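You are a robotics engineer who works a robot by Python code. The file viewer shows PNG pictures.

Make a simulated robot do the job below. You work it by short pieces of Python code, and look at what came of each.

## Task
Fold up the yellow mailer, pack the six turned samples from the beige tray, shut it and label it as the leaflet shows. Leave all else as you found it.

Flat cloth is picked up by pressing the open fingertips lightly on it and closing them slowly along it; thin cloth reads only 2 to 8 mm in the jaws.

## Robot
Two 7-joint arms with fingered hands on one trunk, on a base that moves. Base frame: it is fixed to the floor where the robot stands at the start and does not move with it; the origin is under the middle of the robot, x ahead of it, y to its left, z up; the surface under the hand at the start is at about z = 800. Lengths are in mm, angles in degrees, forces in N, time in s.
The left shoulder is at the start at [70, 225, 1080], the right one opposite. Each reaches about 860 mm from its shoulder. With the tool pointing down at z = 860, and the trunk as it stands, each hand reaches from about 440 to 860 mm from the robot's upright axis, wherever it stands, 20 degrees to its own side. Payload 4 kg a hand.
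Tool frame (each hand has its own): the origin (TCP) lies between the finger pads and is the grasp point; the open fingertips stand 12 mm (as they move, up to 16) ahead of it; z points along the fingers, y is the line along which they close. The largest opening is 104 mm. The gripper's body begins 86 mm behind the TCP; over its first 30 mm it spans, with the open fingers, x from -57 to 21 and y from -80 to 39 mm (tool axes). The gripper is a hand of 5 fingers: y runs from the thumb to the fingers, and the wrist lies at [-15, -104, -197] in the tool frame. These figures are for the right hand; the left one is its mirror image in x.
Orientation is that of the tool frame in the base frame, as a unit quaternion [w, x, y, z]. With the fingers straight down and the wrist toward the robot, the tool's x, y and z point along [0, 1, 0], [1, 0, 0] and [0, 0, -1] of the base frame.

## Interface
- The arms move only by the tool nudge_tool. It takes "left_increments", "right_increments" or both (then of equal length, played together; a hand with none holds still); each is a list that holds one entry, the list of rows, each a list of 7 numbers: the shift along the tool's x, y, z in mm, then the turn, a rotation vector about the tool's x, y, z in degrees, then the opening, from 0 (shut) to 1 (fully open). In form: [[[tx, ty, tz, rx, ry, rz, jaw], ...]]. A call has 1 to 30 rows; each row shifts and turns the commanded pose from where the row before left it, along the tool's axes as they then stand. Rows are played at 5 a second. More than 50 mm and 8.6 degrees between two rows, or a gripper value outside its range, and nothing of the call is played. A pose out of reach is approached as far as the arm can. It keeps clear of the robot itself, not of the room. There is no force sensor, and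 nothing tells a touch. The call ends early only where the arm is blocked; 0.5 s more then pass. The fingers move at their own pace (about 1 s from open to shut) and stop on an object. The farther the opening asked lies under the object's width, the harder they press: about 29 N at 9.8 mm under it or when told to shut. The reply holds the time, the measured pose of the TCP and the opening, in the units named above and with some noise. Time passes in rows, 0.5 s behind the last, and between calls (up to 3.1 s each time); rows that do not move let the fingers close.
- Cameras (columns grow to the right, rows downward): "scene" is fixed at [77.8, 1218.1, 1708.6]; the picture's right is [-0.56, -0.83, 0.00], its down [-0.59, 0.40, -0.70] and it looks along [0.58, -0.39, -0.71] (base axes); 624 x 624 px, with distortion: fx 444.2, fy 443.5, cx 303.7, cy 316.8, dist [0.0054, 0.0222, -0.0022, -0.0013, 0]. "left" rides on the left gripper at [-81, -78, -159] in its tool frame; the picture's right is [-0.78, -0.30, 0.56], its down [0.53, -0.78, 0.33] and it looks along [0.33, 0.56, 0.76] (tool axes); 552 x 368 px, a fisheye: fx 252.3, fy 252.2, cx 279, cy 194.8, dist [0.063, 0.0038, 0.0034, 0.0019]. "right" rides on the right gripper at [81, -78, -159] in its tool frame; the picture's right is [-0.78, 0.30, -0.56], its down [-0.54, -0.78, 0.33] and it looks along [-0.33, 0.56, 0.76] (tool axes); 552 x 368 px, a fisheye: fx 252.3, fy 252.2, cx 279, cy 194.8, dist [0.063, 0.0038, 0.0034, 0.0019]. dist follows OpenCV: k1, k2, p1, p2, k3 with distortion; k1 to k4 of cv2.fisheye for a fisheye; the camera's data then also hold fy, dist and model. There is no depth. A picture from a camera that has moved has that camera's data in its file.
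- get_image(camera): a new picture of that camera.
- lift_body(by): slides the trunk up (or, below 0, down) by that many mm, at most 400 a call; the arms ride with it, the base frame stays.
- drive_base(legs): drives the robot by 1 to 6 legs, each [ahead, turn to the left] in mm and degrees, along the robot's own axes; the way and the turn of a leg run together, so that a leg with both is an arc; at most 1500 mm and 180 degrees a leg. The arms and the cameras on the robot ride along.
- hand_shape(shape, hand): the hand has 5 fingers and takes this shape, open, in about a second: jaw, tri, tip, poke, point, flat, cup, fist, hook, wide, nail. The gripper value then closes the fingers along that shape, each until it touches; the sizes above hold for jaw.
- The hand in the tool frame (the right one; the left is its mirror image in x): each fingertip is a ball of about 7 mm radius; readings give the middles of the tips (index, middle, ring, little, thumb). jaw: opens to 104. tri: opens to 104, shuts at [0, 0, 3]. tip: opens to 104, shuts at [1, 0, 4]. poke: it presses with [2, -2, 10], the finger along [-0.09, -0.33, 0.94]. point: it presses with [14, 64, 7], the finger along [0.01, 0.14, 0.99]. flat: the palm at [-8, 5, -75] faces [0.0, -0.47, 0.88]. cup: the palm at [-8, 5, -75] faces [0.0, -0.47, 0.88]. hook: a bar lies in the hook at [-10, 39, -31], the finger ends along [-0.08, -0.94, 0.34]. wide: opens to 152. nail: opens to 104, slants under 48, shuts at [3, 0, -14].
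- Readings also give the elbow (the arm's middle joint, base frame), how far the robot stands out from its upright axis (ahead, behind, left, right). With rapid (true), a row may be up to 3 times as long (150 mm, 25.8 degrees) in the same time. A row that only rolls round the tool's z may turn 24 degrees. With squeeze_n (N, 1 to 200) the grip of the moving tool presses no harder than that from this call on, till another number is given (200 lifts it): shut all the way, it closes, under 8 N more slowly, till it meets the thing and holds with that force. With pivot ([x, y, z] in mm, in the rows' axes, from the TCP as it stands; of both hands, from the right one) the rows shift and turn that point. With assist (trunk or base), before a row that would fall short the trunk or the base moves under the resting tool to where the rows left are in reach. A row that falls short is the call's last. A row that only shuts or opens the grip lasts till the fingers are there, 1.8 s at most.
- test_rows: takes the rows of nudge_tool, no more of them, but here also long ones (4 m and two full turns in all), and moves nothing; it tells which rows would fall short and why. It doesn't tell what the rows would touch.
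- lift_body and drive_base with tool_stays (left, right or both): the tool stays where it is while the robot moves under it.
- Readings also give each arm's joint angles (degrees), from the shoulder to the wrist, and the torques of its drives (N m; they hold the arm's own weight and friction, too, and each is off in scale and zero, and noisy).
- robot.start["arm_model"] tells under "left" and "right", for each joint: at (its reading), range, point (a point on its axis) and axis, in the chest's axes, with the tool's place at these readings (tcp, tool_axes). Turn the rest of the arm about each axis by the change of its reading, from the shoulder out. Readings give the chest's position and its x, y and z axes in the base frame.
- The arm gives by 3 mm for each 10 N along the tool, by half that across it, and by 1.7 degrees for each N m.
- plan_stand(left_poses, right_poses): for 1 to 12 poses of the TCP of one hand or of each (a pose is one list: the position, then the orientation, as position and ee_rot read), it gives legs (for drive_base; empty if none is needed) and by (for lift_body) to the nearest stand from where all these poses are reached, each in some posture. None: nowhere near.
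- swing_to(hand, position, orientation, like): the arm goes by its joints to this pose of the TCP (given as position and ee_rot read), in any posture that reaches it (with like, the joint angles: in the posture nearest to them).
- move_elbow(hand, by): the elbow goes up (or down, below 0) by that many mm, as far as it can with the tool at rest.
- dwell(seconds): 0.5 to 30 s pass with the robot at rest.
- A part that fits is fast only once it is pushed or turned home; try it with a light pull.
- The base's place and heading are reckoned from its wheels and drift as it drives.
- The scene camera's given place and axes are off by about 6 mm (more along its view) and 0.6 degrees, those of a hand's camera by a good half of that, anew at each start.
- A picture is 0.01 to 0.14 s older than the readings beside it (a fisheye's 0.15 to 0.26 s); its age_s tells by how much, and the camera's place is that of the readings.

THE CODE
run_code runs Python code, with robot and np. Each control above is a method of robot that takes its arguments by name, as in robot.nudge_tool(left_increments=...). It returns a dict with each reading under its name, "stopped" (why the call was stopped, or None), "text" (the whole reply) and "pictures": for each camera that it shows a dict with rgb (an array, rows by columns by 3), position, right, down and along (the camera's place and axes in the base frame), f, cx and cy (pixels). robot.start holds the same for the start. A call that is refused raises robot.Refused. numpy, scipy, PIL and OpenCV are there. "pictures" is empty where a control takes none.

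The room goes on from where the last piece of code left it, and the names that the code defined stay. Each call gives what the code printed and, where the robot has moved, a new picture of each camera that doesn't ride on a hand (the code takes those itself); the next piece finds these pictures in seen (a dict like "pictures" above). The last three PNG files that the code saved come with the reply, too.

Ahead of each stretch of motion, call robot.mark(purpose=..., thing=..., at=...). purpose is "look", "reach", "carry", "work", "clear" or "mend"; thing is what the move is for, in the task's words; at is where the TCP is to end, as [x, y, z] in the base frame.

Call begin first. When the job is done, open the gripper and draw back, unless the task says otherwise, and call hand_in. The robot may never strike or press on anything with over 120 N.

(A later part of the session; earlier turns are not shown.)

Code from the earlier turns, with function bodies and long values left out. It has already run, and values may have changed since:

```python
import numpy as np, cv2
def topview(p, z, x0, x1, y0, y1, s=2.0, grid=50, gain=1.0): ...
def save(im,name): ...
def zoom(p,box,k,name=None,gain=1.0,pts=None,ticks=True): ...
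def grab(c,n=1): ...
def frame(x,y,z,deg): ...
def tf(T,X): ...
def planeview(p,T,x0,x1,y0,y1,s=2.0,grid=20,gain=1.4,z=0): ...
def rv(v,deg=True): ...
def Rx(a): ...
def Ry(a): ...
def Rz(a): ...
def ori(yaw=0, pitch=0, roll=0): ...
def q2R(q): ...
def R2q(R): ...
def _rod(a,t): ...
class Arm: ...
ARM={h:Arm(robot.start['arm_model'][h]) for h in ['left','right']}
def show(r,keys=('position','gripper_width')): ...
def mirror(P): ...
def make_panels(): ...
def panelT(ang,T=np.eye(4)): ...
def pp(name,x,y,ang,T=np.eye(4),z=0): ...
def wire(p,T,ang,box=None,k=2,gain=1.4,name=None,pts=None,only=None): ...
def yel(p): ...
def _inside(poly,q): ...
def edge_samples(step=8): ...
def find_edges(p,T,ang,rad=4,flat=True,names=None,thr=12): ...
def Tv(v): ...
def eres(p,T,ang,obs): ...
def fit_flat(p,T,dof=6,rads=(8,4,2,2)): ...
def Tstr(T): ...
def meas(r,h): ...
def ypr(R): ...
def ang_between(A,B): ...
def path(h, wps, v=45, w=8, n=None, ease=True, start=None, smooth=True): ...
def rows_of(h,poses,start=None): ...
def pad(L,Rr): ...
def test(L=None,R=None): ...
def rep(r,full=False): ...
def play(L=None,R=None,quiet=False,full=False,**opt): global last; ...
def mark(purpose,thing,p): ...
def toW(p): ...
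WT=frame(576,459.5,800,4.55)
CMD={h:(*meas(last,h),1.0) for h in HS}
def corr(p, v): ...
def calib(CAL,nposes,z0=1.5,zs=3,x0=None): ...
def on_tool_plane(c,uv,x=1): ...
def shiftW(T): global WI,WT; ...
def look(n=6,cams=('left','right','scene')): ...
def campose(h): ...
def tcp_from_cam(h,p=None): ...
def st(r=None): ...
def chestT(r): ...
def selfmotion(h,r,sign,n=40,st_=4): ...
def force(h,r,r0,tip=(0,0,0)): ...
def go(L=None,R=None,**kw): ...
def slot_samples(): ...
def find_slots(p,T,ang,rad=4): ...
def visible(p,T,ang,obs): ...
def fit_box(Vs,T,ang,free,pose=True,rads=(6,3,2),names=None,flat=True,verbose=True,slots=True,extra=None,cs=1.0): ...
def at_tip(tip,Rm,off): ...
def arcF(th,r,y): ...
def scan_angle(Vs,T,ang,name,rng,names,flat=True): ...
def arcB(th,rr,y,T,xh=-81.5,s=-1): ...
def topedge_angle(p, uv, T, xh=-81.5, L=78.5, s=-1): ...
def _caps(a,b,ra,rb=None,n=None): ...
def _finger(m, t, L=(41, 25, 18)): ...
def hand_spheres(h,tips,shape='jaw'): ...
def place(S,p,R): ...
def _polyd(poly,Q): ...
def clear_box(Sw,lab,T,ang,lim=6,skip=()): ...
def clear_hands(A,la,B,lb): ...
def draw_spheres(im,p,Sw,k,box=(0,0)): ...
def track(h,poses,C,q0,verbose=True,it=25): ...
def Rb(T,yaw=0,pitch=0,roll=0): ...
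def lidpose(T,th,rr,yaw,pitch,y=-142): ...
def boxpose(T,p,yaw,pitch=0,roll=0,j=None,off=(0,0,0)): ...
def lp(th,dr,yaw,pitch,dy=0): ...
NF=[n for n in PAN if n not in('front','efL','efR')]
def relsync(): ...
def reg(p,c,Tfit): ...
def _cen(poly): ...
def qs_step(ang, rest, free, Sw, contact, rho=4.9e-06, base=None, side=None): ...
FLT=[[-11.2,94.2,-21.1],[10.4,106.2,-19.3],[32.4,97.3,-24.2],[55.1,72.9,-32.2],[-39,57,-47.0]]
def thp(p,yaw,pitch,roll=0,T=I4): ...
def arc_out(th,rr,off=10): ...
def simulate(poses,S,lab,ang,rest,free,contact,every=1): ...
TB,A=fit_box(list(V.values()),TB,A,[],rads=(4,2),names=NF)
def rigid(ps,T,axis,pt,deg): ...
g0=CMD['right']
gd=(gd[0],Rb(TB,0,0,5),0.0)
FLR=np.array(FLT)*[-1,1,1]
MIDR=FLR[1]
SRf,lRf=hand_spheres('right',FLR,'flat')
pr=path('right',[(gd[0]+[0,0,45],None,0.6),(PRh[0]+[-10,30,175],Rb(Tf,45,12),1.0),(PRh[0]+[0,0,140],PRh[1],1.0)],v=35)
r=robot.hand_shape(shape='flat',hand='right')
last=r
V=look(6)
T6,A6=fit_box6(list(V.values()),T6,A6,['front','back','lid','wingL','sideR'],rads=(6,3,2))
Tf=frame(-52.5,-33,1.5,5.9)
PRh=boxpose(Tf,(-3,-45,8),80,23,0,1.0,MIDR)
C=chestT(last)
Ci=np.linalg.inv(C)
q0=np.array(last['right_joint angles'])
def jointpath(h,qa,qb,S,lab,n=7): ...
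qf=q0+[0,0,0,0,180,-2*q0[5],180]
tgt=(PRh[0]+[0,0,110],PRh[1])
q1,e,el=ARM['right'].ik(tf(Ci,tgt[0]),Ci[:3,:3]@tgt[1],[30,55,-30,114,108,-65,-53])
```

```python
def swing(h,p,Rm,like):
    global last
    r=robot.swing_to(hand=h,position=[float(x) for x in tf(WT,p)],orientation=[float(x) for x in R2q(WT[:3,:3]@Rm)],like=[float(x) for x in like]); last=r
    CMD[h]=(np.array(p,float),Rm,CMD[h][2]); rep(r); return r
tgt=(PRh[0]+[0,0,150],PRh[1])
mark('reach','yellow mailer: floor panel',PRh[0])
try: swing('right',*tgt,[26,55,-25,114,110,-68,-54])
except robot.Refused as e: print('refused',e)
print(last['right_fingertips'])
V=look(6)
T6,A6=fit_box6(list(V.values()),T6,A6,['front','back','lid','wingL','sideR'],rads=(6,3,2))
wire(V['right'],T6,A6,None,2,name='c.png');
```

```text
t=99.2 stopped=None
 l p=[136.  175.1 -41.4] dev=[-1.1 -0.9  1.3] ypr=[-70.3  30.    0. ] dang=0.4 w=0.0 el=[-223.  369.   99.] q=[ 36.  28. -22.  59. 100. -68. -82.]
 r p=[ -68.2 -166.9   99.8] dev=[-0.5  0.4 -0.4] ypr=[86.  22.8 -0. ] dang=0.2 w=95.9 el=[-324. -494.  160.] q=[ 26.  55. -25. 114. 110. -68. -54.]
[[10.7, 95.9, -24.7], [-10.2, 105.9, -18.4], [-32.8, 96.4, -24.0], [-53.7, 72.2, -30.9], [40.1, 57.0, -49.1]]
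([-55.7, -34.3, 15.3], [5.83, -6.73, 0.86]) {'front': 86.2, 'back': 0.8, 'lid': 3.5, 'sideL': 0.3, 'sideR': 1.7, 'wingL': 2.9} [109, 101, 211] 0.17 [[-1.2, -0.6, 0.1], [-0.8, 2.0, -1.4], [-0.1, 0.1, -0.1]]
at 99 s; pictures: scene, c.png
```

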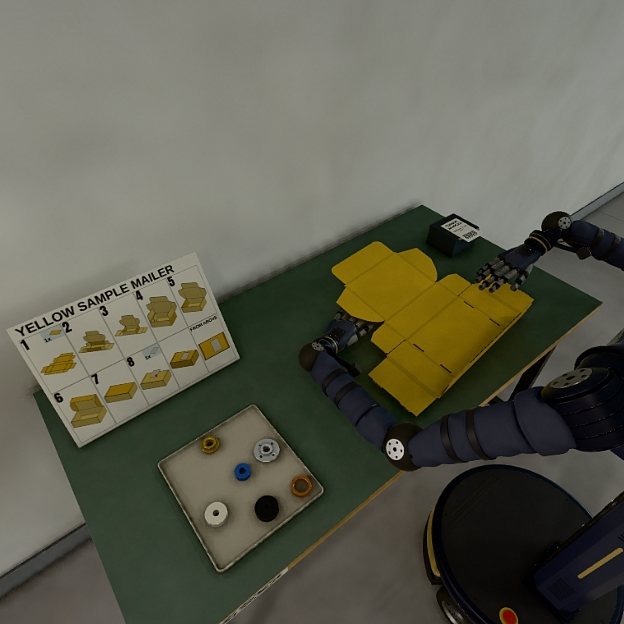

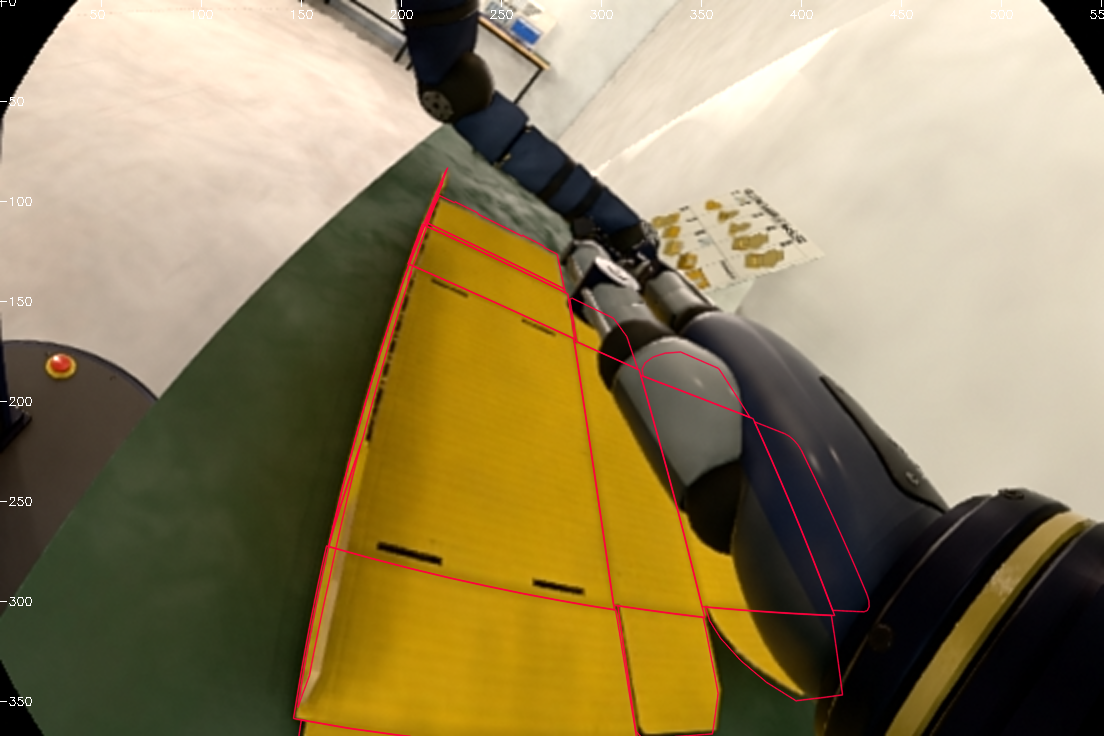

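```python
Tf=frame(-55,-34,1.5,5.8)
PRh=boxpose(Tf,(-5,-28,8),80,22,0,1.0,MIDR)
for b in (122,132): print(b,clear_box(place(SRf,PRh[0]+[0,0,-8],PRh[1]),lRf,Tf,{'front':86,'back':b,'lid':4},lim=8,skip=('base','sideR','stripR','inR')))
pr=path('right',[(PRh[0]+[0,0,35],PRh[1],1.0)],v=40)
pr+=path('right',[(PRh[0]+[0,0,-26],None,None)],v=12,start=pr[-1])
rF=last
r=play(None,pr); print(force('right',r,rF,MIDR),r['right_fingertips'],r['left_fingertips'])
V=look(6)
A={'front':86,'back':12,'lid':0,'wingL':6,'wingR':2}
TB,A=fit_box([V['scene']],Tf,A,['back','lid','wingL'],rads=(10,8,6,4),names=NF)
TB,A=fit_box(list(V.values()),TB,A,['back','lid','wingL'],rads=(4,2),names=NF)
wire(V['scene'],TB,A,(300,220,560,430),5,name='a.png');wire(V['left'],TB,A,None,2,name='c.png');
```

```text
122 {'thumb-table': 0, 'thenar-table': 0, 'middle-table': -4, 'index-table': -7, 'little-table': -5, 'ring-table': -3}
132 {'thumb-table': 0, 'thenar-table': 0, 'middle-table': -4, 'index-table': -7, 'little-table': -5, 'ring-table': -3}
t=102.3 stopped=None
 l p=[135.4 176.7 -40.7] dev=[-1.8  0.7  2. ] ypr=[-70.3  29.9   0.3] dang=0.5 w=0.0 el=[-221.  365.   99.] q=[ 36.  28. -22.  59. 100. -68. -82.]
 r p=[ -73.5 -150.5  -59.5] dev=[ 0.7  2.  14.7] ypr=[85.7 24.6 -0.1] dang=2.6 w=0.1 el=[-353. -454.  103.] q=[ 13.  45. -30. 100. 104. -62. -76.]
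[ 1.1 -7.2 18.4] [[11.6, 98.7, -29.2], [-10.1, 109.2, -25.3], [-33.6, 100.5, -27.9], [-55.1, 76.8, -39.3], [40.4, 57.7, -48.8]] [[-12.1, 94.0, -21.5], [11.6, 105.9, -19.8], [32.8, 97.4, -24.3], [55.0, 76.0, -37.5], [-41.3, 57.4, -46.9]]
([-54.2, -35.0, 1.5], [5.86, 0.0, 0.0]) {'front': 86.0, 'back': 13.4, 'lid': 5.5, 'wingL': 13.3, 'wingR': 2.0} [207] 0.15 [[0.0, 0.1, 0.1]]
([-53.7, -35.3, 1.5], [5.8, 0.0, 0.0]) {'front': 86.0, 'back': 13.2, 'lid': 5.5, 'wingL': 12.4, 'wingR': 2.0} [136, 20, 201] 0.2 [[0.7, 0.3, -0.9], [-0.0, -0.9, -0.7], [-0.0, 0.0, 0.1]]
at 102 s; pictures: scene, a.png, c.png
```

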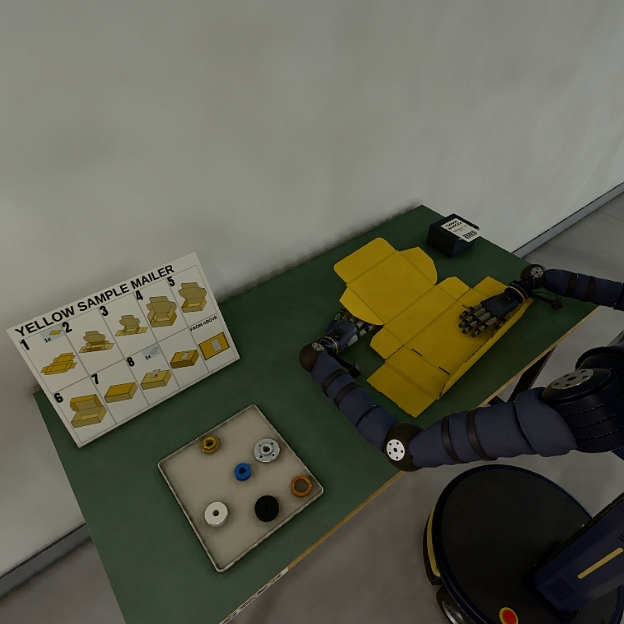

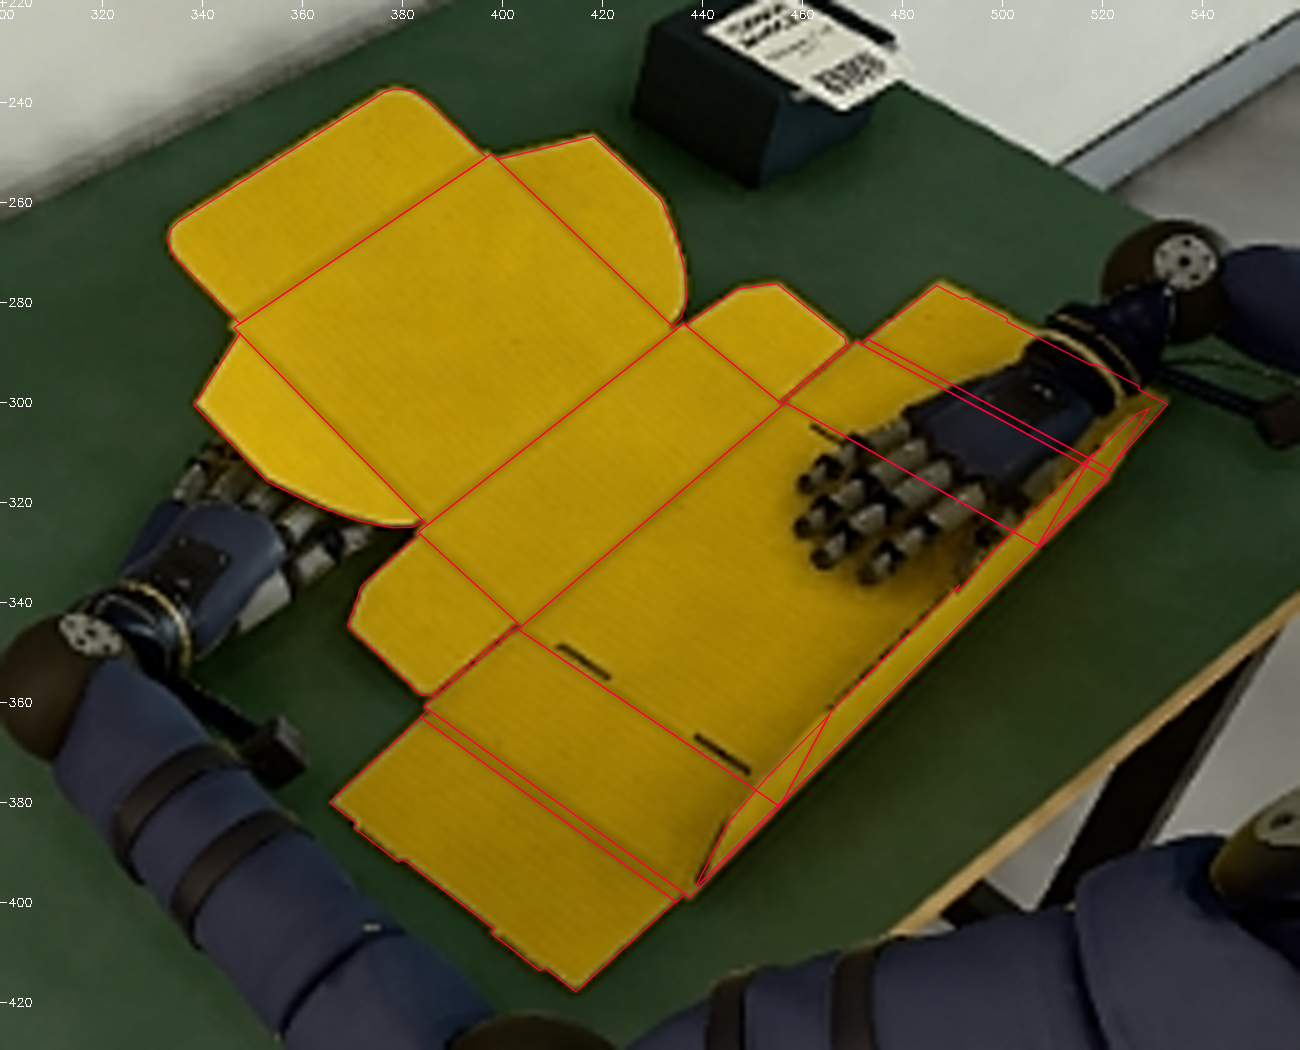

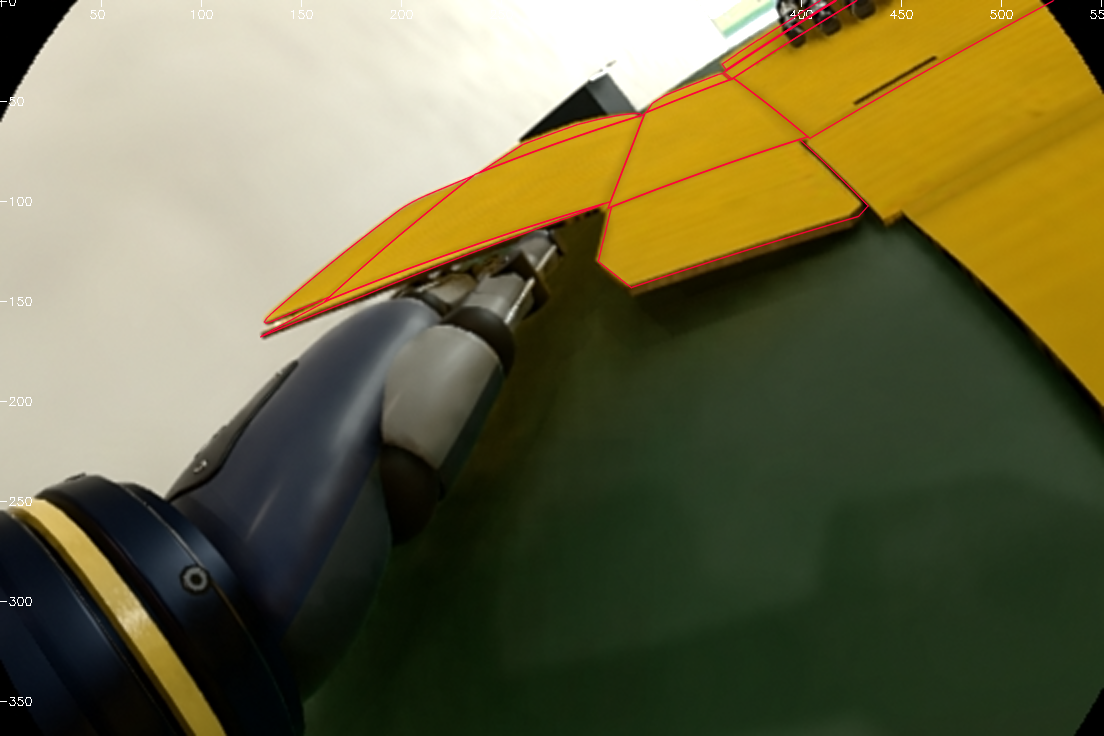

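```python
TBi=np.linalg.inv(TB)
def tobox(ps,Ti): return (tf(Ti,ps[0]),Ti[:3,:3]@ps[1],ps[2])
def toworld(ps,T): return (tf(T,ps[0]),T[:3,:3]@ps[1],ps[2])
THF=np.array([-40.5,57.5,-47]); FLT=[[-11.5,95,-22],[10.8,106,-19.5],[32.6,97.3,-24.2],[55.1,74,-34],list(THF)]
SL,lL=hand_spheres('left',FLT,'flat')
c0=tobox(CMD['left'],TBi); print(c0[0]+c0[1]@THF,ypr(c0[1]))
KEY=[((178,140,27),-80,32,0),((166,122,29),-84,32,0)]
for th,yaw,pt in [(36,-88,31),(50,-91,28),(65,-93,24),(80,-93,20),(95,-93,18),(110,-93,16),(122,-93,16),(130,-93,16)]:
    x,z=arc_out(th,65 if th>40 else 72); KEY.append(((x,108,z),yaw,pt,0))
psB=path('left',[thp(*k) for k in KEY],v=10,start=c0); print(len(psB))
simulate([c0]+psB,SL,lL,dict(A),{},['back','lid','wingL','ebL'],['back','lid','wingL','ebL'],2)
pl=[toworld(p,TB) for p in psB]; test(pl,None)
print([clear_hands(place(SL,*p[:2]),lL,place(SRf,*meas(last,'right')),lRf) for p in pl[-3:]])
```

```text
[177.97631131 155.91110274  25.25      ] [-76.5  30.    0. ]
20
0 {'back': 14, 'lid': 0, 'wingL': 16, 'ebL': -1} rest {} [('wingL', 'thumb')] {}
2 {'back': 17, 'lid': 1, 'wingL': 13, 'ebL': -1} rest {} [('wingL', 'thumb')] {}
4 {'back': 21, 'lid': 1, 'wingL': 7, 'ebL': -1} rest {} [('wingL', 'thumb')] {}
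6 {'back': 27, 'lid': 0, 'wingL': 8, 'ebL': -1} rest {'back': 5} [('lid', 'thumb'), ('wingL', 'palm')] {}
8 {'back': 37, 'lid': -4, 'wingL': 5, 'ebL': 0} rest {'back': 13} [('back', 'thumb'), ('wingL', 'palm')] {}
10 {'back': 53, 'lid': -5, 'wingL': 0, 'ebL': 0} rest {'back': 26} [('back', 'thumb')] {}
12 {'back': 69, 'lid': -3, 'wingL': 0, 'ebL': 0} rest {'back': 39} [('back', 'thumb')] {}
14 {'back': 85, 'lid': -1, 'wingL': 0, 'ebL': 0} rest {'back': 52} [('back', 'thumb')] {}
16 {'back': 103, 'lid': 2, 'wingL': 0, 'ebL': 0} rest {'back': 65} [('back', 'thumb')] {}
18 {'back': 120, 'lid': 4, 'wingL': 0, 'ebL': 0} rest {'back': 79} [('back', 'thumb')] {}
20 {'back': 129, 'lid': 5, 'wingL': 0, 'ebL': 0} rest {'back': 87} [('back', 'thumb')] {}
every row is in reach
left fingertips at the last pose, as now bent (base frame): [[586.0, 499.0, 846.0], [611.0, 490.0, 847.0], [631.0, 502.0, 848.0], [650.0, 528.0, 855.0], [552.0, 538.0, 859.0]]
[(120, 'index', 'ring'), (115, 'index', 'ring'), (113, 'index', 'ring')]
at 102 s; pictures: scene
```

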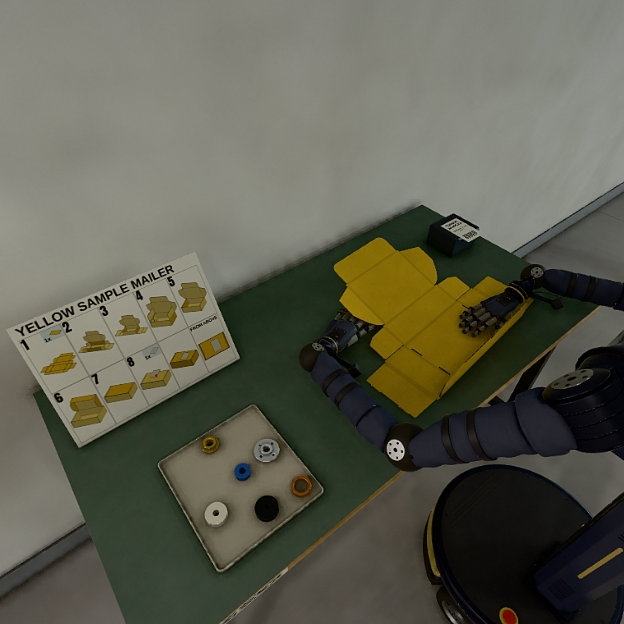

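```python
print(st())
print(len(pl)); 
for i,p in enumerate(pl): print(i,np.round(p[0],1),p[2])
print(test(pl,None))
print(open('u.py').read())
```

```text
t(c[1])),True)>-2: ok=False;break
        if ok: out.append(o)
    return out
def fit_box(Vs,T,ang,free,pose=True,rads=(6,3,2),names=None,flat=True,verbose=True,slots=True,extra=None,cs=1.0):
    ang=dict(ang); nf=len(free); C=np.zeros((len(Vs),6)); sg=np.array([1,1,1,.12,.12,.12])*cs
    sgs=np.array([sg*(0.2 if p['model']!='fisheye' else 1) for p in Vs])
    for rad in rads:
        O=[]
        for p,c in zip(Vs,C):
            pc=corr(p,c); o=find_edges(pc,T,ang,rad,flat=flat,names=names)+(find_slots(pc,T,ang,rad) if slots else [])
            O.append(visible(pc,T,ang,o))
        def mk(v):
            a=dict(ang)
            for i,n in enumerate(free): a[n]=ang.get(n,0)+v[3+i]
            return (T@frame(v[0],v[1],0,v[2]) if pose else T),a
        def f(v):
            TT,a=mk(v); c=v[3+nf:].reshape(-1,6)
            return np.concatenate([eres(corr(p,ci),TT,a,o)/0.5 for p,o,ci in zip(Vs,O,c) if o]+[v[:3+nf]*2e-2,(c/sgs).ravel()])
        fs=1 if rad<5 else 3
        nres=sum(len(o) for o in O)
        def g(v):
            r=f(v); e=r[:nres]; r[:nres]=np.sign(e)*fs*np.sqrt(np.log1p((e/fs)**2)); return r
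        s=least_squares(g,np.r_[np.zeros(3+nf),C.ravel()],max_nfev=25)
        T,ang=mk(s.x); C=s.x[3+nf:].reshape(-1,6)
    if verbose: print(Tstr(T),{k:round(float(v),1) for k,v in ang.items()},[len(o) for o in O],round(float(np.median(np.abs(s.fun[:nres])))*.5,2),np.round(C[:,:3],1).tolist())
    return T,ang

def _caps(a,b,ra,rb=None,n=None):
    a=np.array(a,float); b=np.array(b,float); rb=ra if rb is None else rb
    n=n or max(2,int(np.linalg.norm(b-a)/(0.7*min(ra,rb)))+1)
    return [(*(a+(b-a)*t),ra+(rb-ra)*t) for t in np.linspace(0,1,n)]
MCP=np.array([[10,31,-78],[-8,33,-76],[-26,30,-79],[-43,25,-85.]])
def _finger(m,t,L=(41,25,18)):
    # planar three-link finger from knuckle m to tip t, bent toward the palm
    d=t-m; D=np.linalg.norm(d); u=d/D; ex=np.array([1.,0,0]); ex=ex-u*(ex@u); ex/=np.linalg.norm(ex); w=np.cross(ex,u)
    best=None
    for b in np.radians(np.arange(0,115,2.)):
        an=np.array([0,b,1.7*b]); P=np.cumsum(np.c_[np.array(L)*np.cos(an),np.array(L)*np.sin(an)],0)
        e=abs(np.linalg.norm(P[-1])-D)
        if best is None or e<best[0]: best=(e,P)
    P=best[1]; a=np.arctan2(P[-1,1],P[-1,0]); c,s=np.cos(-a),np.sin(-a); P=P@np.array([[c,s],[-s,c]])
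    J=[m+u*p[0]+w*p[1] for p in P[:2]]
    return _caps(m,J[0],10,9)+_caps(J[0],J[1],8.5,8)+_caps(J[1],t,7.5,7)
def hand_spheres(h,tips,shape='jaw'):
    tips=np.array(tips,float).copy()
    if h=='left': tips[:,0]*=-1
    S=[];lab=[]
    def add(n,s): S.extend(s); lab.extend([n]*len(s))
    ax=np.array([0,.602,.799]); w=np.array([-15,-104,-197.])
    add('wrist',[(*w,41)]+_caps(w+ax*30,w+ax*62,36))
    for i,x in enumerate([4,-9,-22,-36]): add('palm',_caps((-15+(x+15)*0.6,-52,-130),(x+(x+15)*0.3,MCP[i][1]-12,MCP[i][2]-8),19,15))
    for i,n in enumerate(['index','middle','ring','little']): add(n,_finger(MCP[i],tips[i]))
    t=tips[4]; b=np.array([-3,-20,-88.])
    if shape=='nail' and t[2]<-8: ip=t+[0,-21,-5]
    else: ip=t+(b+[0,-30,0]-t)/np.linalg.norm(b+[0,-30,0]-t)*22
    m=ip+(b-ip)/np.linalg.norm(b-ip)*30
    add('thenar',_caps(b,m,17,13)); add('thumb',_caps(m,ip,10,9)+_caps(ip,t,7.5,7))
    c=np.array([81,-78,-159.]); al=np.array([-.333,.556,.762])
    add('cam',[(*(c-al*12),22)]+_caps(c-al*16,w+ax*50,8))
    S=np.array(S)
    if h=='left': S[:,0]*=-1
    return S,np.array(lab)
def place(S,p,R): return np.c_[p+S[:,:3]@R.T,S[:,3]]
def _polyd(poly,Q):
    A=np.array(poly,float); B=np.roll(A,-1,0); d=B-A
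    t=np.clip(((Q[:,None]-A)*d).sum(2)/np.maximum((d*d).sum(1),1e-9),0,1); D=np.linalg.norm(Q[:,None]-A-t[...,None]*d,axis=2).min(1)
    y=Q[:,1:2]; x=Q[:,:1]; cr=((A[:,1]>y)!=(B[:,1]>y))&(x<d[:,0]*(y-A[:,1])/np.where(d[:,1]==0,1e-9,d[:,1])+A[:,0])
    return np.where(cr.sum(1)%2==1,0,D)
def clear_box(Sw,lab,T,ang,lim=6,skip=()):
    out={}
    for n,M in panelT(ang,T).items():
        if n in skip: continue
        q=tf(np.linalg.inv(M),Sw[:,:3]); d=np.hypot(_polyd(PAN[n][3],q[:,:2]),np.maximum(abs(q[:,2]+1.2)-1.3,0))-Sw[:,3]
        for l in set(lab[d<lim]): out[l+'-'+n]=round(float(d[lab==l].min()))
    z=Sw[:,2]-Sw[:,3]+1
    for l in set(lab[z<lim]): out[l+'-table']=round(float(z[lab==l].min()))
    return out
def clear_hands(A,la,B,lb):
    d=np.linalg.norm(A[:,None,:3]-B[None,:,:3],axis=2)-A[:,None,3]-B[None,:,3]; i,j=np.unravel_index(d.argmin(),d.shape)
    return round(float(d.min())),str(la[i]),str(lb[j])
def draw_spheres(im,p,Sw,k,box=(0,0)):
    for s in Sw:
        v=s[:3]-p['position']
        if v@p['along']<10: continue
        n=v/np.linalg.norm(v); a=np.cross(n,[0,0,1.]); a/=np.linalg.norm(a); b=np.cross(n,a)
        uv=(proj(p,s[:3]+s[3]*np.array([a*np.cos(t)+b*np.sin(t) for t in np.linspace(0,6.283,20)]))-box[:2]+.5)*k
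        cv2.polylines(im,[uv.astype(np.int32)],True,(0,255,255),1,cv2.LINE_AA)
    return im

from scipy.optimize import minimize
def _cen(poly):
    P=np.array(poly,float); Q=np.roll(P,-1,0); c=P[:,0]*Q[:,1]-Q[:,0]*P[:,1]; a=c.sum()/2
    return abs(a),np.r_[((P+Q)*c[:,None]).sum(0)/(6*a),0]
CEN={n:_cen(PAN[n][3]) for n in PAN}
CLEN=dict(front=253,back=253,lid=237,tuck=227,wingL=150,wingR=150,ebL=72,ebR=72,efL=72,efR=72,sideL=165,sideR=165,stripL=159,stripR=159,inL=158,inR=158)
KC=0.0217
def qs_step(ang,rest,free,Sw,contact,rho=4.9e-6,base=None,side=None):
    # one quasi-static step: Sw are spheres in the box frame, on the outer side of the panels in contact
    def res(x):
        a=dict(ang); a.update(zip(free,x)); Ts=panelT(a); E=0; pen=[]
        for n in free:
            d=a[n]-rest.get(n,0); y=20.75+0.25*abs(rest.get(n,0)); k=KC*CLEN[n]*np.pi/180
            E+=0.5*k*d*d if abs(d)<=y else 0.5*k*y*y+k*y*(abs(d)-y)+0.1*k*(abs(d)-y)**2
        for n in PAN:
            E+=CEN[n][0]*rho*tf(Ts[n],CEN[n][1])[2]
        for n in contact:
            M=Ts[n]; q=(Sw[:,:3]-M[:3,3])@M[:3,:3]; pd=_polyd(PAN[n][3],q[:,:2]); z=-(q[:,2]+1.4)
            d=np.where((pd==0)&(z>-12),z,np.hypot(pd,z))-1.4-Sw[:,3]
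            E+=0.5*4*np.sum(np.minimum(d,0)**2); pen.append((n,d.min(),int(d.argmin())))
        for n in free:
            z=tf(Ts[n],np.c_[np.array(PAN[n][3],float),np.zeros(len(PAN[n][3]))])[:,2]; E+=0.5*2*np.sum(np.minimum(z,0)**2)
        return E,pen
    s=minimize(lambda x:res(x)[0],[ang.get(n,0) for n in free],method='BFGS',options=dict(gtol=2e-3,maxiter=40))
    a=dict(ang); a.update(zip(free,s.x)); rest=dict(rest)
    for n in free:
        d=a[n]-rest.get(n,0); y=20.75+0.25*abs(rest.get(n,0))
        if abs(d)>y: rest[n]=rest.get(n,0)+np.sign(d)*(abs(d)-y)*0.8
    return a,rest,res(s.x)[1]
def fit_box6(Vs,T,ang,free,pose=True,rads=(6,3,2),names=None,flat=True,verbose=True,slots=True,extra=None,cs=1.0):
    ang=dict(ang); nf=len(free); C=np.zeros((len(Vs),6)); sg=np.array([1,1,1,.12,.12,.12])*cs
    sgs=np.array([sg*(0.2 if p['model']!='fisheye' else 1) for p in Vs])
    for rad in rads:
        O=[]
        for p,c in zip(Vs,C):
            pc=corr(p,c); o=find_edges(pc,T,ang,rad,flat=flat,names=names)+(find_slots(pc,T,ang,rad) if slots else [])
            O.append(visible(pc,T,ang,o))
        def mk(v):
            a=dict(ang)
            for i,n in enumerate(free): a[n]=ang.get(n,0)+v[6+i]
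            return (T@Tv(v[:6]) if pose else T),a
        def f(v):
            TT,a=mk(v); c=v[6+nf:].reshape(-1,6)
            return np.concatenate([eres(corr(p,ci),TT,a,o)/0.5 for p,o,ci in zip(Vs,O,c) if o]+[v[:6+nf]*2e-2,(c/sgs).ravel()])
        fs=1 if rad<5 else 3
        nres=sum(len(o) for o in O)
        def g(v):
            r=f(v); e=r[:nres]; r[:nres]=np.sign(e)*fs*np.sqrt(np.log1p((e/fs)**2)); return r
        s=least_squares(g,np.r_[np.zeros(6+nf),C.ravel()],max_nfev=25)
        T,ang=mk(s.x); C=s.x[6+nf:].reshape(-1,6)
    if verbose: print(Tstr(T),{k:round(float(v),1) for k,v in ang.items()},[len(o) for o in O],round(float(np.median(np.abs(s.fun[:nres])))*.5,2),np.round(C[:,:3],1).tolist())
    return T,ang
at 102 s; pictures: scene
```

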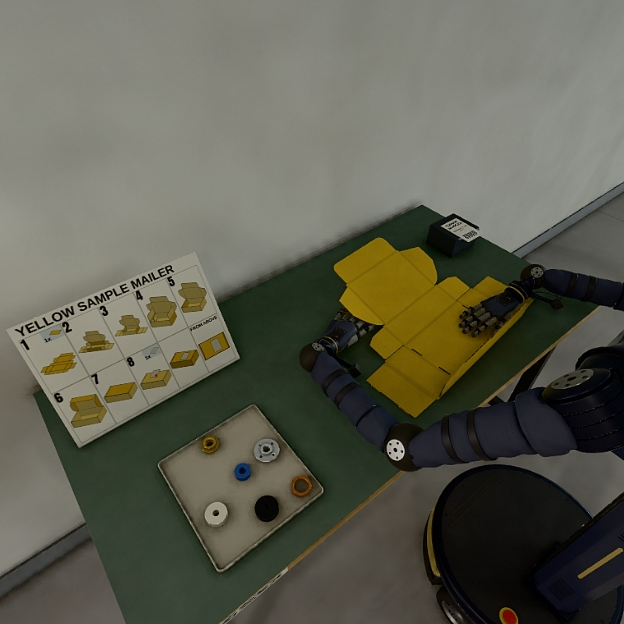

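```python
s=open('u.py').read()
i=s.index('def fit_box(Vs')
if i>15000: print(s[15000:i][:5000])
print(st())
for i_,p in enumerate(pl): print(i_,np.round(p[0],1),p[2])
print(test(pl,None))
```

```text
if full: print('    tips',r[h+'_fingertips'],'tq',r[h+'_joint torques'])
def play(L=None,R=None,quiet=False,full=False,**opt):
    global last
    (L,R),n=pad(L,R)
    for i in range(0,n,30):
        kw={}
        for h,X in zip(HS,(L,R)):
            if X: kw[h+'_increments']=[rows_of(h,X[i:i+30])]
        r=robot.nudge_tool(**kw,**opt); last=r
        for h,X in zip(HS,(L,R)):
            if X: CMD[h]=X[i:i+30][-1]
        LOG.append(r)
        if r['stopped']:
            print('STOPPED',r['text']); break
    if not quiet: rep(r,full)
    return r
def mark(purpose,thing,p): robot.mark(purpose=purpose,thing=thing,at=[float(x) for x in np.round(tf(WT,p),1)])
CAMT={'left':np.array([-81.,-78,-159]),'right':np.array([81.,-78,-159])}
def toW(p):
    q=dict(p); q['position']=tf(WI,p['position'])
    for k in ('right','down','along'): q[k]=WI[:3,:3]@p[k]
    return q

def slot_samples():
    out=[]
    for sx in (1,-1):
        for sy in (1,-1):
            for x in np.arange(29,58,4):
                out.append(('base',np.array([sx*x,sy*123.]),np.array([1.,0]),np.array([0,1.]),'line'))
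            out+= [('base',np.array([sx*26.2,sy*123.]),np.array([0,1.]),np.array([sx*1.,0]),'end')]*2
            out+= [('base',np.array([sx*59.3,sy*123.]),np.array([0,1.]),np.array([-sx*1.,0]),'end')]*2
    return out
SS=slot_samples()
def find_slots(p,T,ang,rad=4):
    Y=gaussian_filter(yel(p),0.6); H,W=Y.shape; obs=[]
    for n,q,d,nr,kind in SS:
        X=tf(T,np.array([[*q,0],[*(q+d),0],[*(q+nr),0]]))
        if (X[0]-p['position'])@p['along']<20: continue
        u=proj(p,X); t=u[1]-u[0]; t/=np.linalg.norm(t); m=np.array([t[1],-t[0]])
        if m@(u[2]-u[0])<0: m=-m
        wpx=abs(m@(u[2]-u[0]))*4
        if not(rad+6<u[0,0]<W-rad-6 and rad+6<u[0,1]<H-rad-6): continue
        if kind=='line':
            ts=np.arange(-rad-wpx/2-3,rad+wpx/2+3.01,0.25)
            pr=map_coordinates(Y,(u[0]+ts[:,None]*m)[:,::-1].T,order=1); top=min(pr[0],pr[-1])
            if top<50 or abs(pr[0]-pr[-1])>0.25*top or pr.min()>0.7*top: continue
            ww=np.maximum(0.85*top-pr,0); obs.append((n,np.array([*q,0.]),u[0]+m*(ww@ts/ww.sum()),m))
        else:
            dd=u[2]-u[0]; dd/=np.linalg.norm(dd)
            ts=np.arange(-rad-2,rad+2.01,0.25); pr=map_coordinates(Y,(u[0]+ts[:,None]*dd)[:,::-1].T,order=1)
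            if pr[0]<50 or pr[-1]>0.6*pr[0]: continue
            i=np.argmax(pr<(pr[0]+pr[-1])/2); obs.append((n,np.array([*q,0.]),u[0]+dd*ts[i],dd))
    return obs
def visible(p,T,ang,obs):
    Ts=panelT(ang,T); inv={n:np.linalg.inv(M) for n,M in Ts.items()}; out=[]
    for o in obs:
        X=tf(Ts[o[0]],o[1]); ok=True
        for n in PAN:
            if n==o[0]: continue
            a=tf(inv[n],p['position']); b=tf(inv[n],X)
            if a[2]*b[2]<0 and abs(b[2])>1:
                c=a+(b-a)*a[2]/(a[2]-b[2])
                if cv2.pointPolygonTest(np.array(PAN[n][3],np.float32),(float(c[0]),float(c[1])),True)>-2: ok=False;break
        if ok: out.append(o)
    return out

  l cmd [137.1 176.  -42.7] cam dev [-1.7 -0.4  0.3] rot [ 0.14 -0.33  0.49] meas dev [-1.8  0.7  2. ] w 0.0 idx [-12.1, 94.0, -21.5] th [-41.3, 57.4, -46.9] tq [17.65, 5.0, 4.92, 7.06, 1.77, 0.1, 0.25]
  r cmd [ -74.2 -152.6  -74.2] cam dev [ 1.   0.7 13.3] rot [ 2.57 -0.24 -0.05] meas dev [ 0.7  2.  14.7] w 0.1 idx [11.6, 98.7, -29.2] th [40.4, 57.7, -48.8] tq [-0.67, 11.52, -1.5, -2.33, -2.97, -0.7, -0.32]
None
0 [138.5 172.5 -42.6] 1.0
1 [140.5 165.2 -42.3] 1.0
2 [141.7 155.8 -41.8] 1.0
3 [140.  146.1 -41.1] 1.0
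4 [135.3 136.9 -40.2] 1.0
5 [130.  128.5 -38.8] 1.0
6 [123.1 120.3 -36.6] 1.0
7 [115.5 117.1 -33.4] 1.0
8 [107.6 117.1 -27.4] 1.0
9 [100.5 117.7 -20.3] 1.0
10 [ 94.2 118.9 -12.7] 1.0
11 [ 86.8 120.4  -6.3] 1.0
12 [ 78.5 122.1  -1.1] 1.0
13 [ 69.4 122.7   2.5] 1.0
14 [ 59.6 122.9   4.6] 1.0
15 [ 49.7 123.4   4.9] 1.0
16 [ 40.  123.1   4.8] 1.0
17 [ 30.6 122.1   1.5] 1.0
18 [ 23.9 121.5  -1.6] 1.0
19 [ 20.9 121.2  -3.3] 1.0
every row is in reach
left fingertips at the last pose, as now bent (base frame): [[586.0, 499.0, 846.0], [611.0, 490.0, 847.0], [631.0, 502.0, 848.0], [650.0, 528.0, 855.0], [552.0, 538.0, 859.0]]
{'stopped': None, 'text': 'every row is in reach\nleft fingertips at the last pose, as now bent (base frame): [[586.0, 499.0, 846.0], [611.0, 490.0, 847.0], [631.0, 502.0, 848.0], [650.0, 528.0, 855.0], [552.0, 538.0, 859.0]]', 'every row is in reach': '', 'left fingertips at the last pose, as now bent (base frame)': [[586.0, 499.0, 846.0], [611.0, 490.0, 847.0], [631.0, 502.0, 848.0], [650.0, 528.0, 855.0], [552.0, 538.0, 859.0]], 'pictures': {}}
at 102 s; pictures: scene
```

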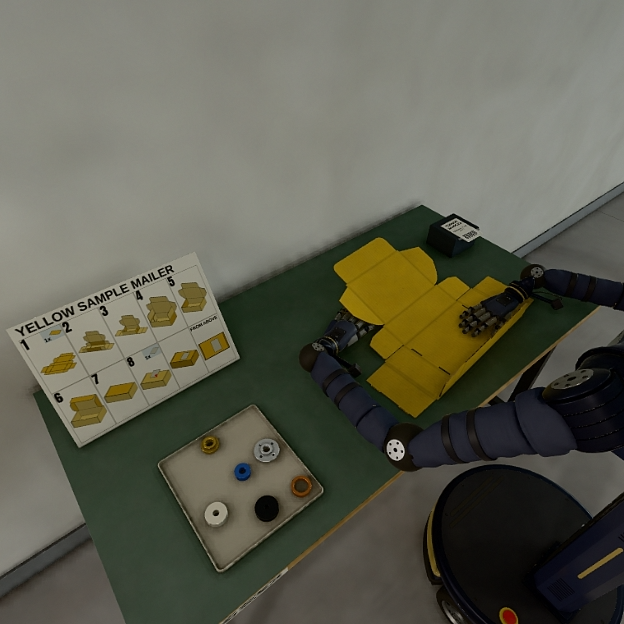

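```python
mark('work','yellow mailer: back wall',pl[-1][0])
r=play(pl[:15],None)
V=look(2)
print(type(V),V.keys())
A1=dict(A); A1.update(back=90,lid=0,wingL=0,wingR=0)
wire(V['scene'],TB,A1,(290,150,600,460),3,name='a.png')
zoom(V['right'],(0,0,552,368),2,'b.png',1.4)
zoom(V['left'],(0,0,552,368),2,'c.png',1.4)
```

```text
t=105.8 stopped=None
 l p=[ 58.8 123.6  10.2] dev=[-0.8  0.7  5.6] ypr=[-87.1  18.1  -0.2] dang=0.2 w=0.0 el=[-223.  386.  114.] q=[ 38.  32. -31.  81.  94. -77. -65.]
 r p=[ -74.4 -150.1  -56.9] dev=[-0.2  2.5 17.3] ypr=[86.  26.1 -0.6] dang=4.2 w=96.1 el=[-355. -454.   95.] q=[ 12.  45. -29.  99. 106. -62. -78.]
<class 'dict'> dict_keys(['left', 'right', 'scene'])
at 106 s; pictures: scene, a.png, b.png, c.png
```

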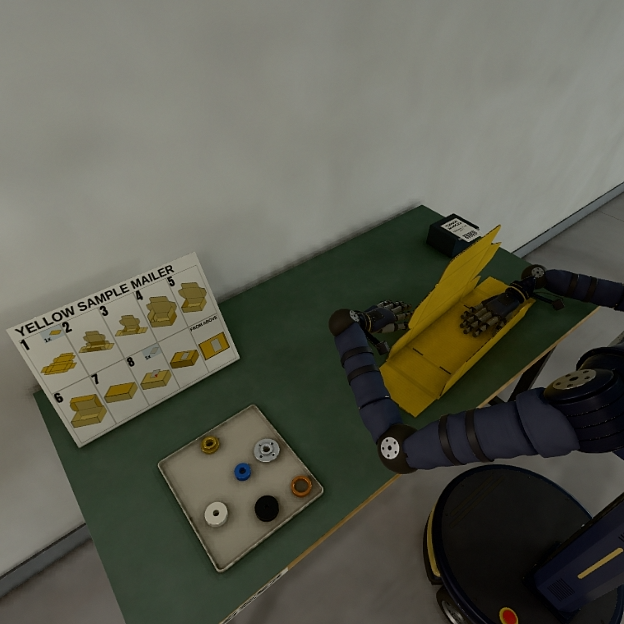

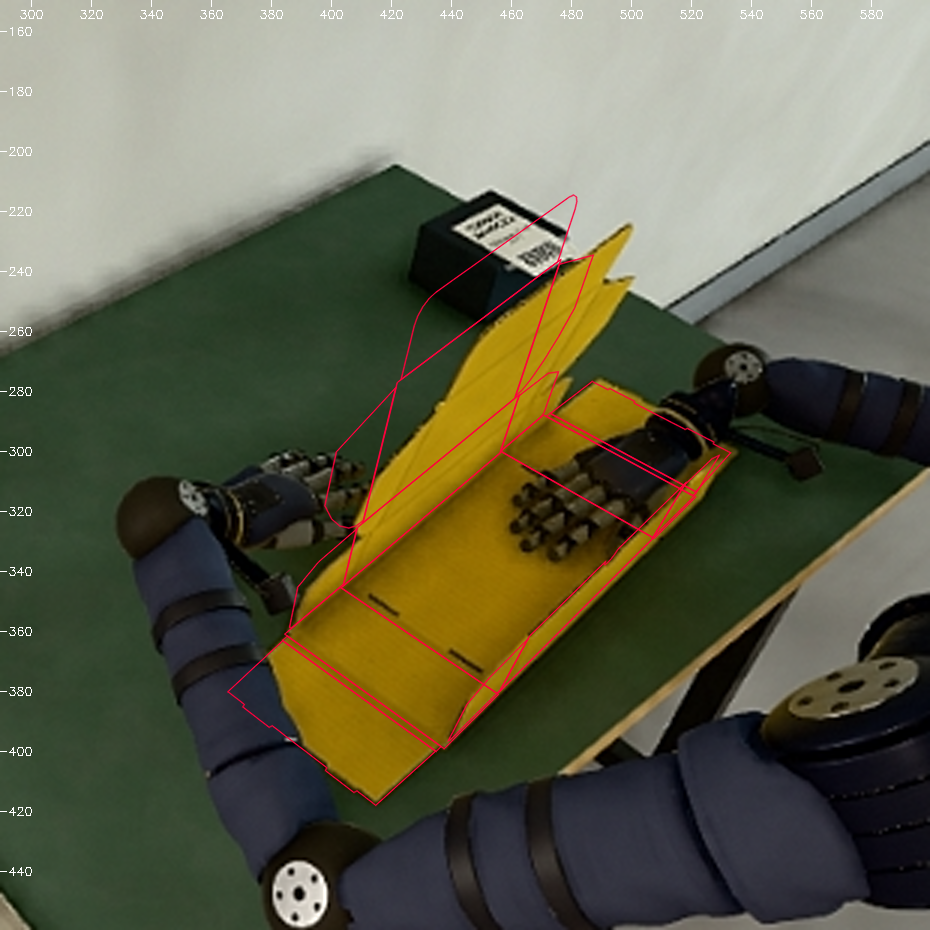

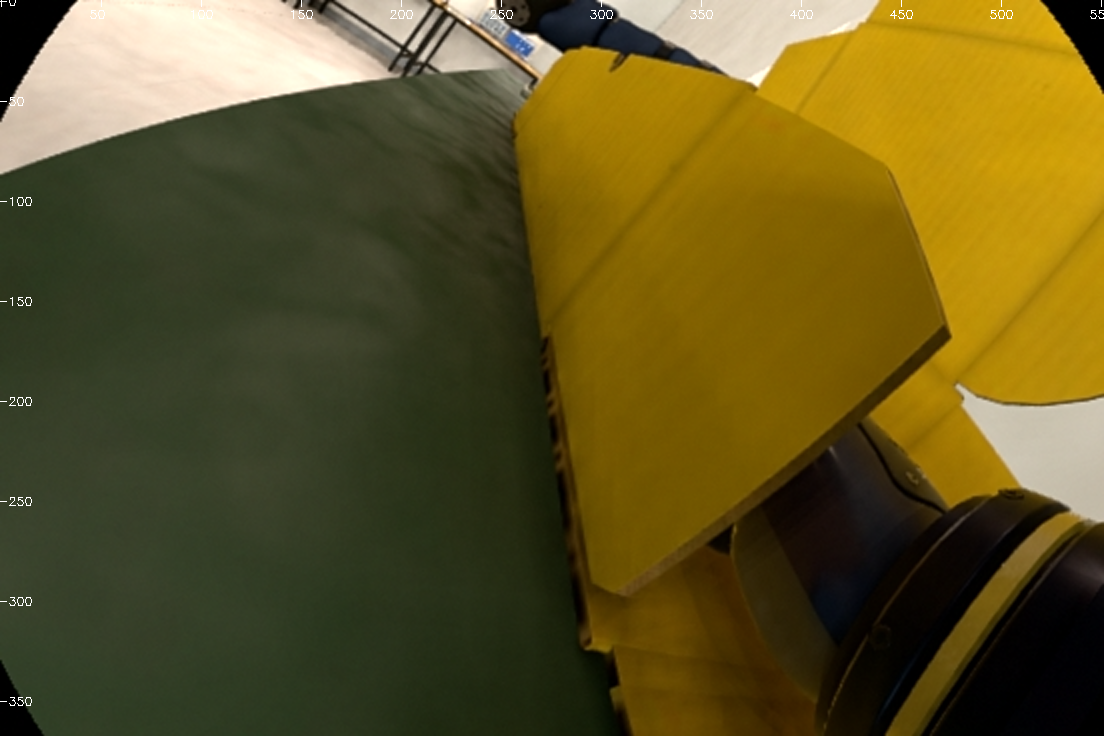

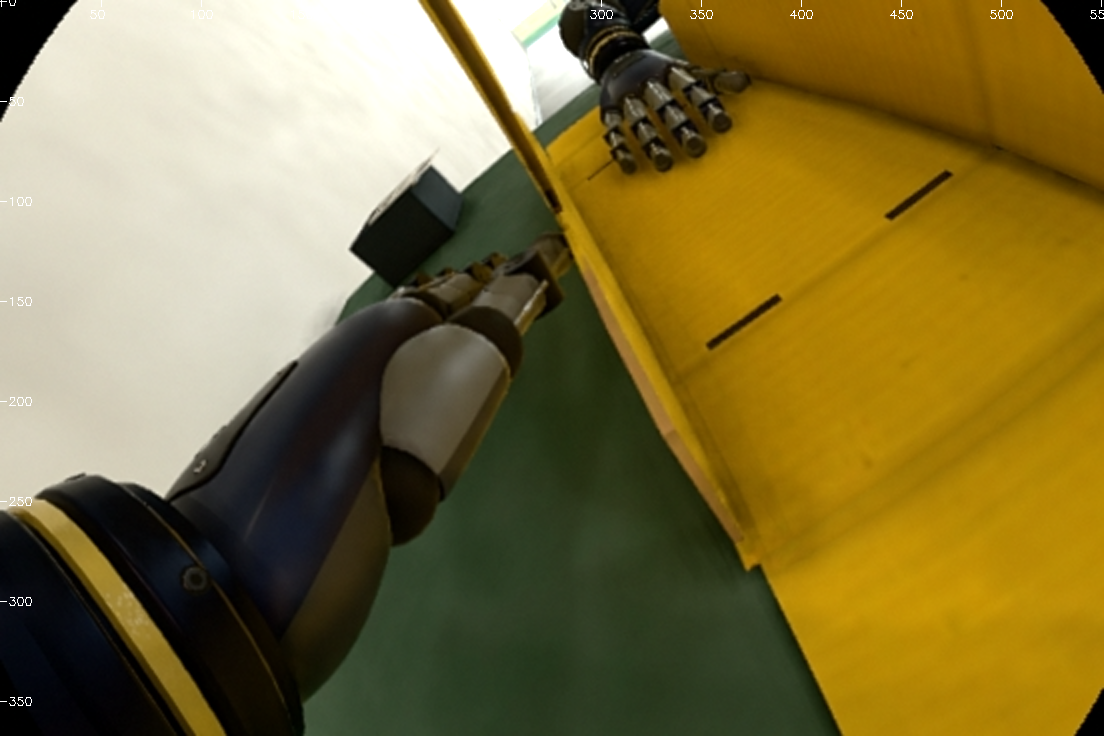

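```python
print(last['text'])
A1=dict(A); A1.update(back=101,lid=1,wingL=0,wingR=0)
T1,A1=fit_box([V['scene'],V['left'],V['right']],TB,A1,['back','lid','front'],rads=(8,4,2))
wire(V['scene'],T1,A1,(290,150,600,460),3,name='a.png')
wire(V['right'],T1,A1,name='b.png'); wire(V['left'],T1,A1,name='c.png');
```

```text
clock: 105.8
left_position: [626.4, 589.5, 810.2]
left_ee_rot: [0.157, 0.986, 0.062, 0.008]
left_gripper_width: 0.0
left_shape: flat
left_fingertips: [[-11.6, 95.4, -22.4], [11.6, 105.9, -19.8], [32.8, 97.4, -24.3], [55.0, 76.0, -37.5], [-43.6, 55.3, -46.3]]
left_joint angles: [37.8, 32.2, -31.0, 81.3, 93.5, -77.4, -65.3]
left_joint torques: [14.78, 3.64, 4.69, 5.85, 1.41, -0.19, -0.03]
left_elbow: [326.3, 830.2, 913.6]
right_position: [513.8, 306.7, 743.1]
right_ee_rot: [0.005, -0.003, 0.974, 0.226]
right_gripper_width: 96.1
right_shape: flat
right_fingertips: [[11.7, 95.6, -25.5], [-10.5, 106.3, -20.0], [-32.4, 98.1, -22.4], [-55.7, 75.2, -36.9], [41.0, 57.2, -46.5]]
right_joint angles: [12.5, 45.0, -29.2, 99.4, 105.5, -62.2, -77.6]
right_joint torques: [-0.86, 12.53, -0.86, -3.05, -3.67, 0.01, -0.14]
right_elbow: [256.4, -17.3, 894.9]
left joints allow a turn about the tool's z of: [120.0, -140.0]
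trunk travel left (down, up): [-623.0, 317.0]
robot x, y, heading: [91.7, 422.4, 3.5]
stands out: [610.0, 270.0, 470.0, 532.0]
chest position: [89.3, 423.2, 1128.0]
chest axes: [[0.9984, 0.0567, 0.0025], [-0.0567, 0.9984, 0.0001], [-0.0025, -0.0003, 1.0]]
([-55.2, -37.1, 1.5], [5.26, 0.0, 0.0]) {'front': 85.6, 'back': 103.0, 'lid': -5.0, 'wingL': 0.0, 'wingR': 0.0} [205, 52, 78] 0.22 [[-0.1, 0.1, 0.1], [0.3, -0.4, 0.9], [-1.8, 0.4, -2.3]]
at 106 s; pictures: a.png, b.png, c.png
```

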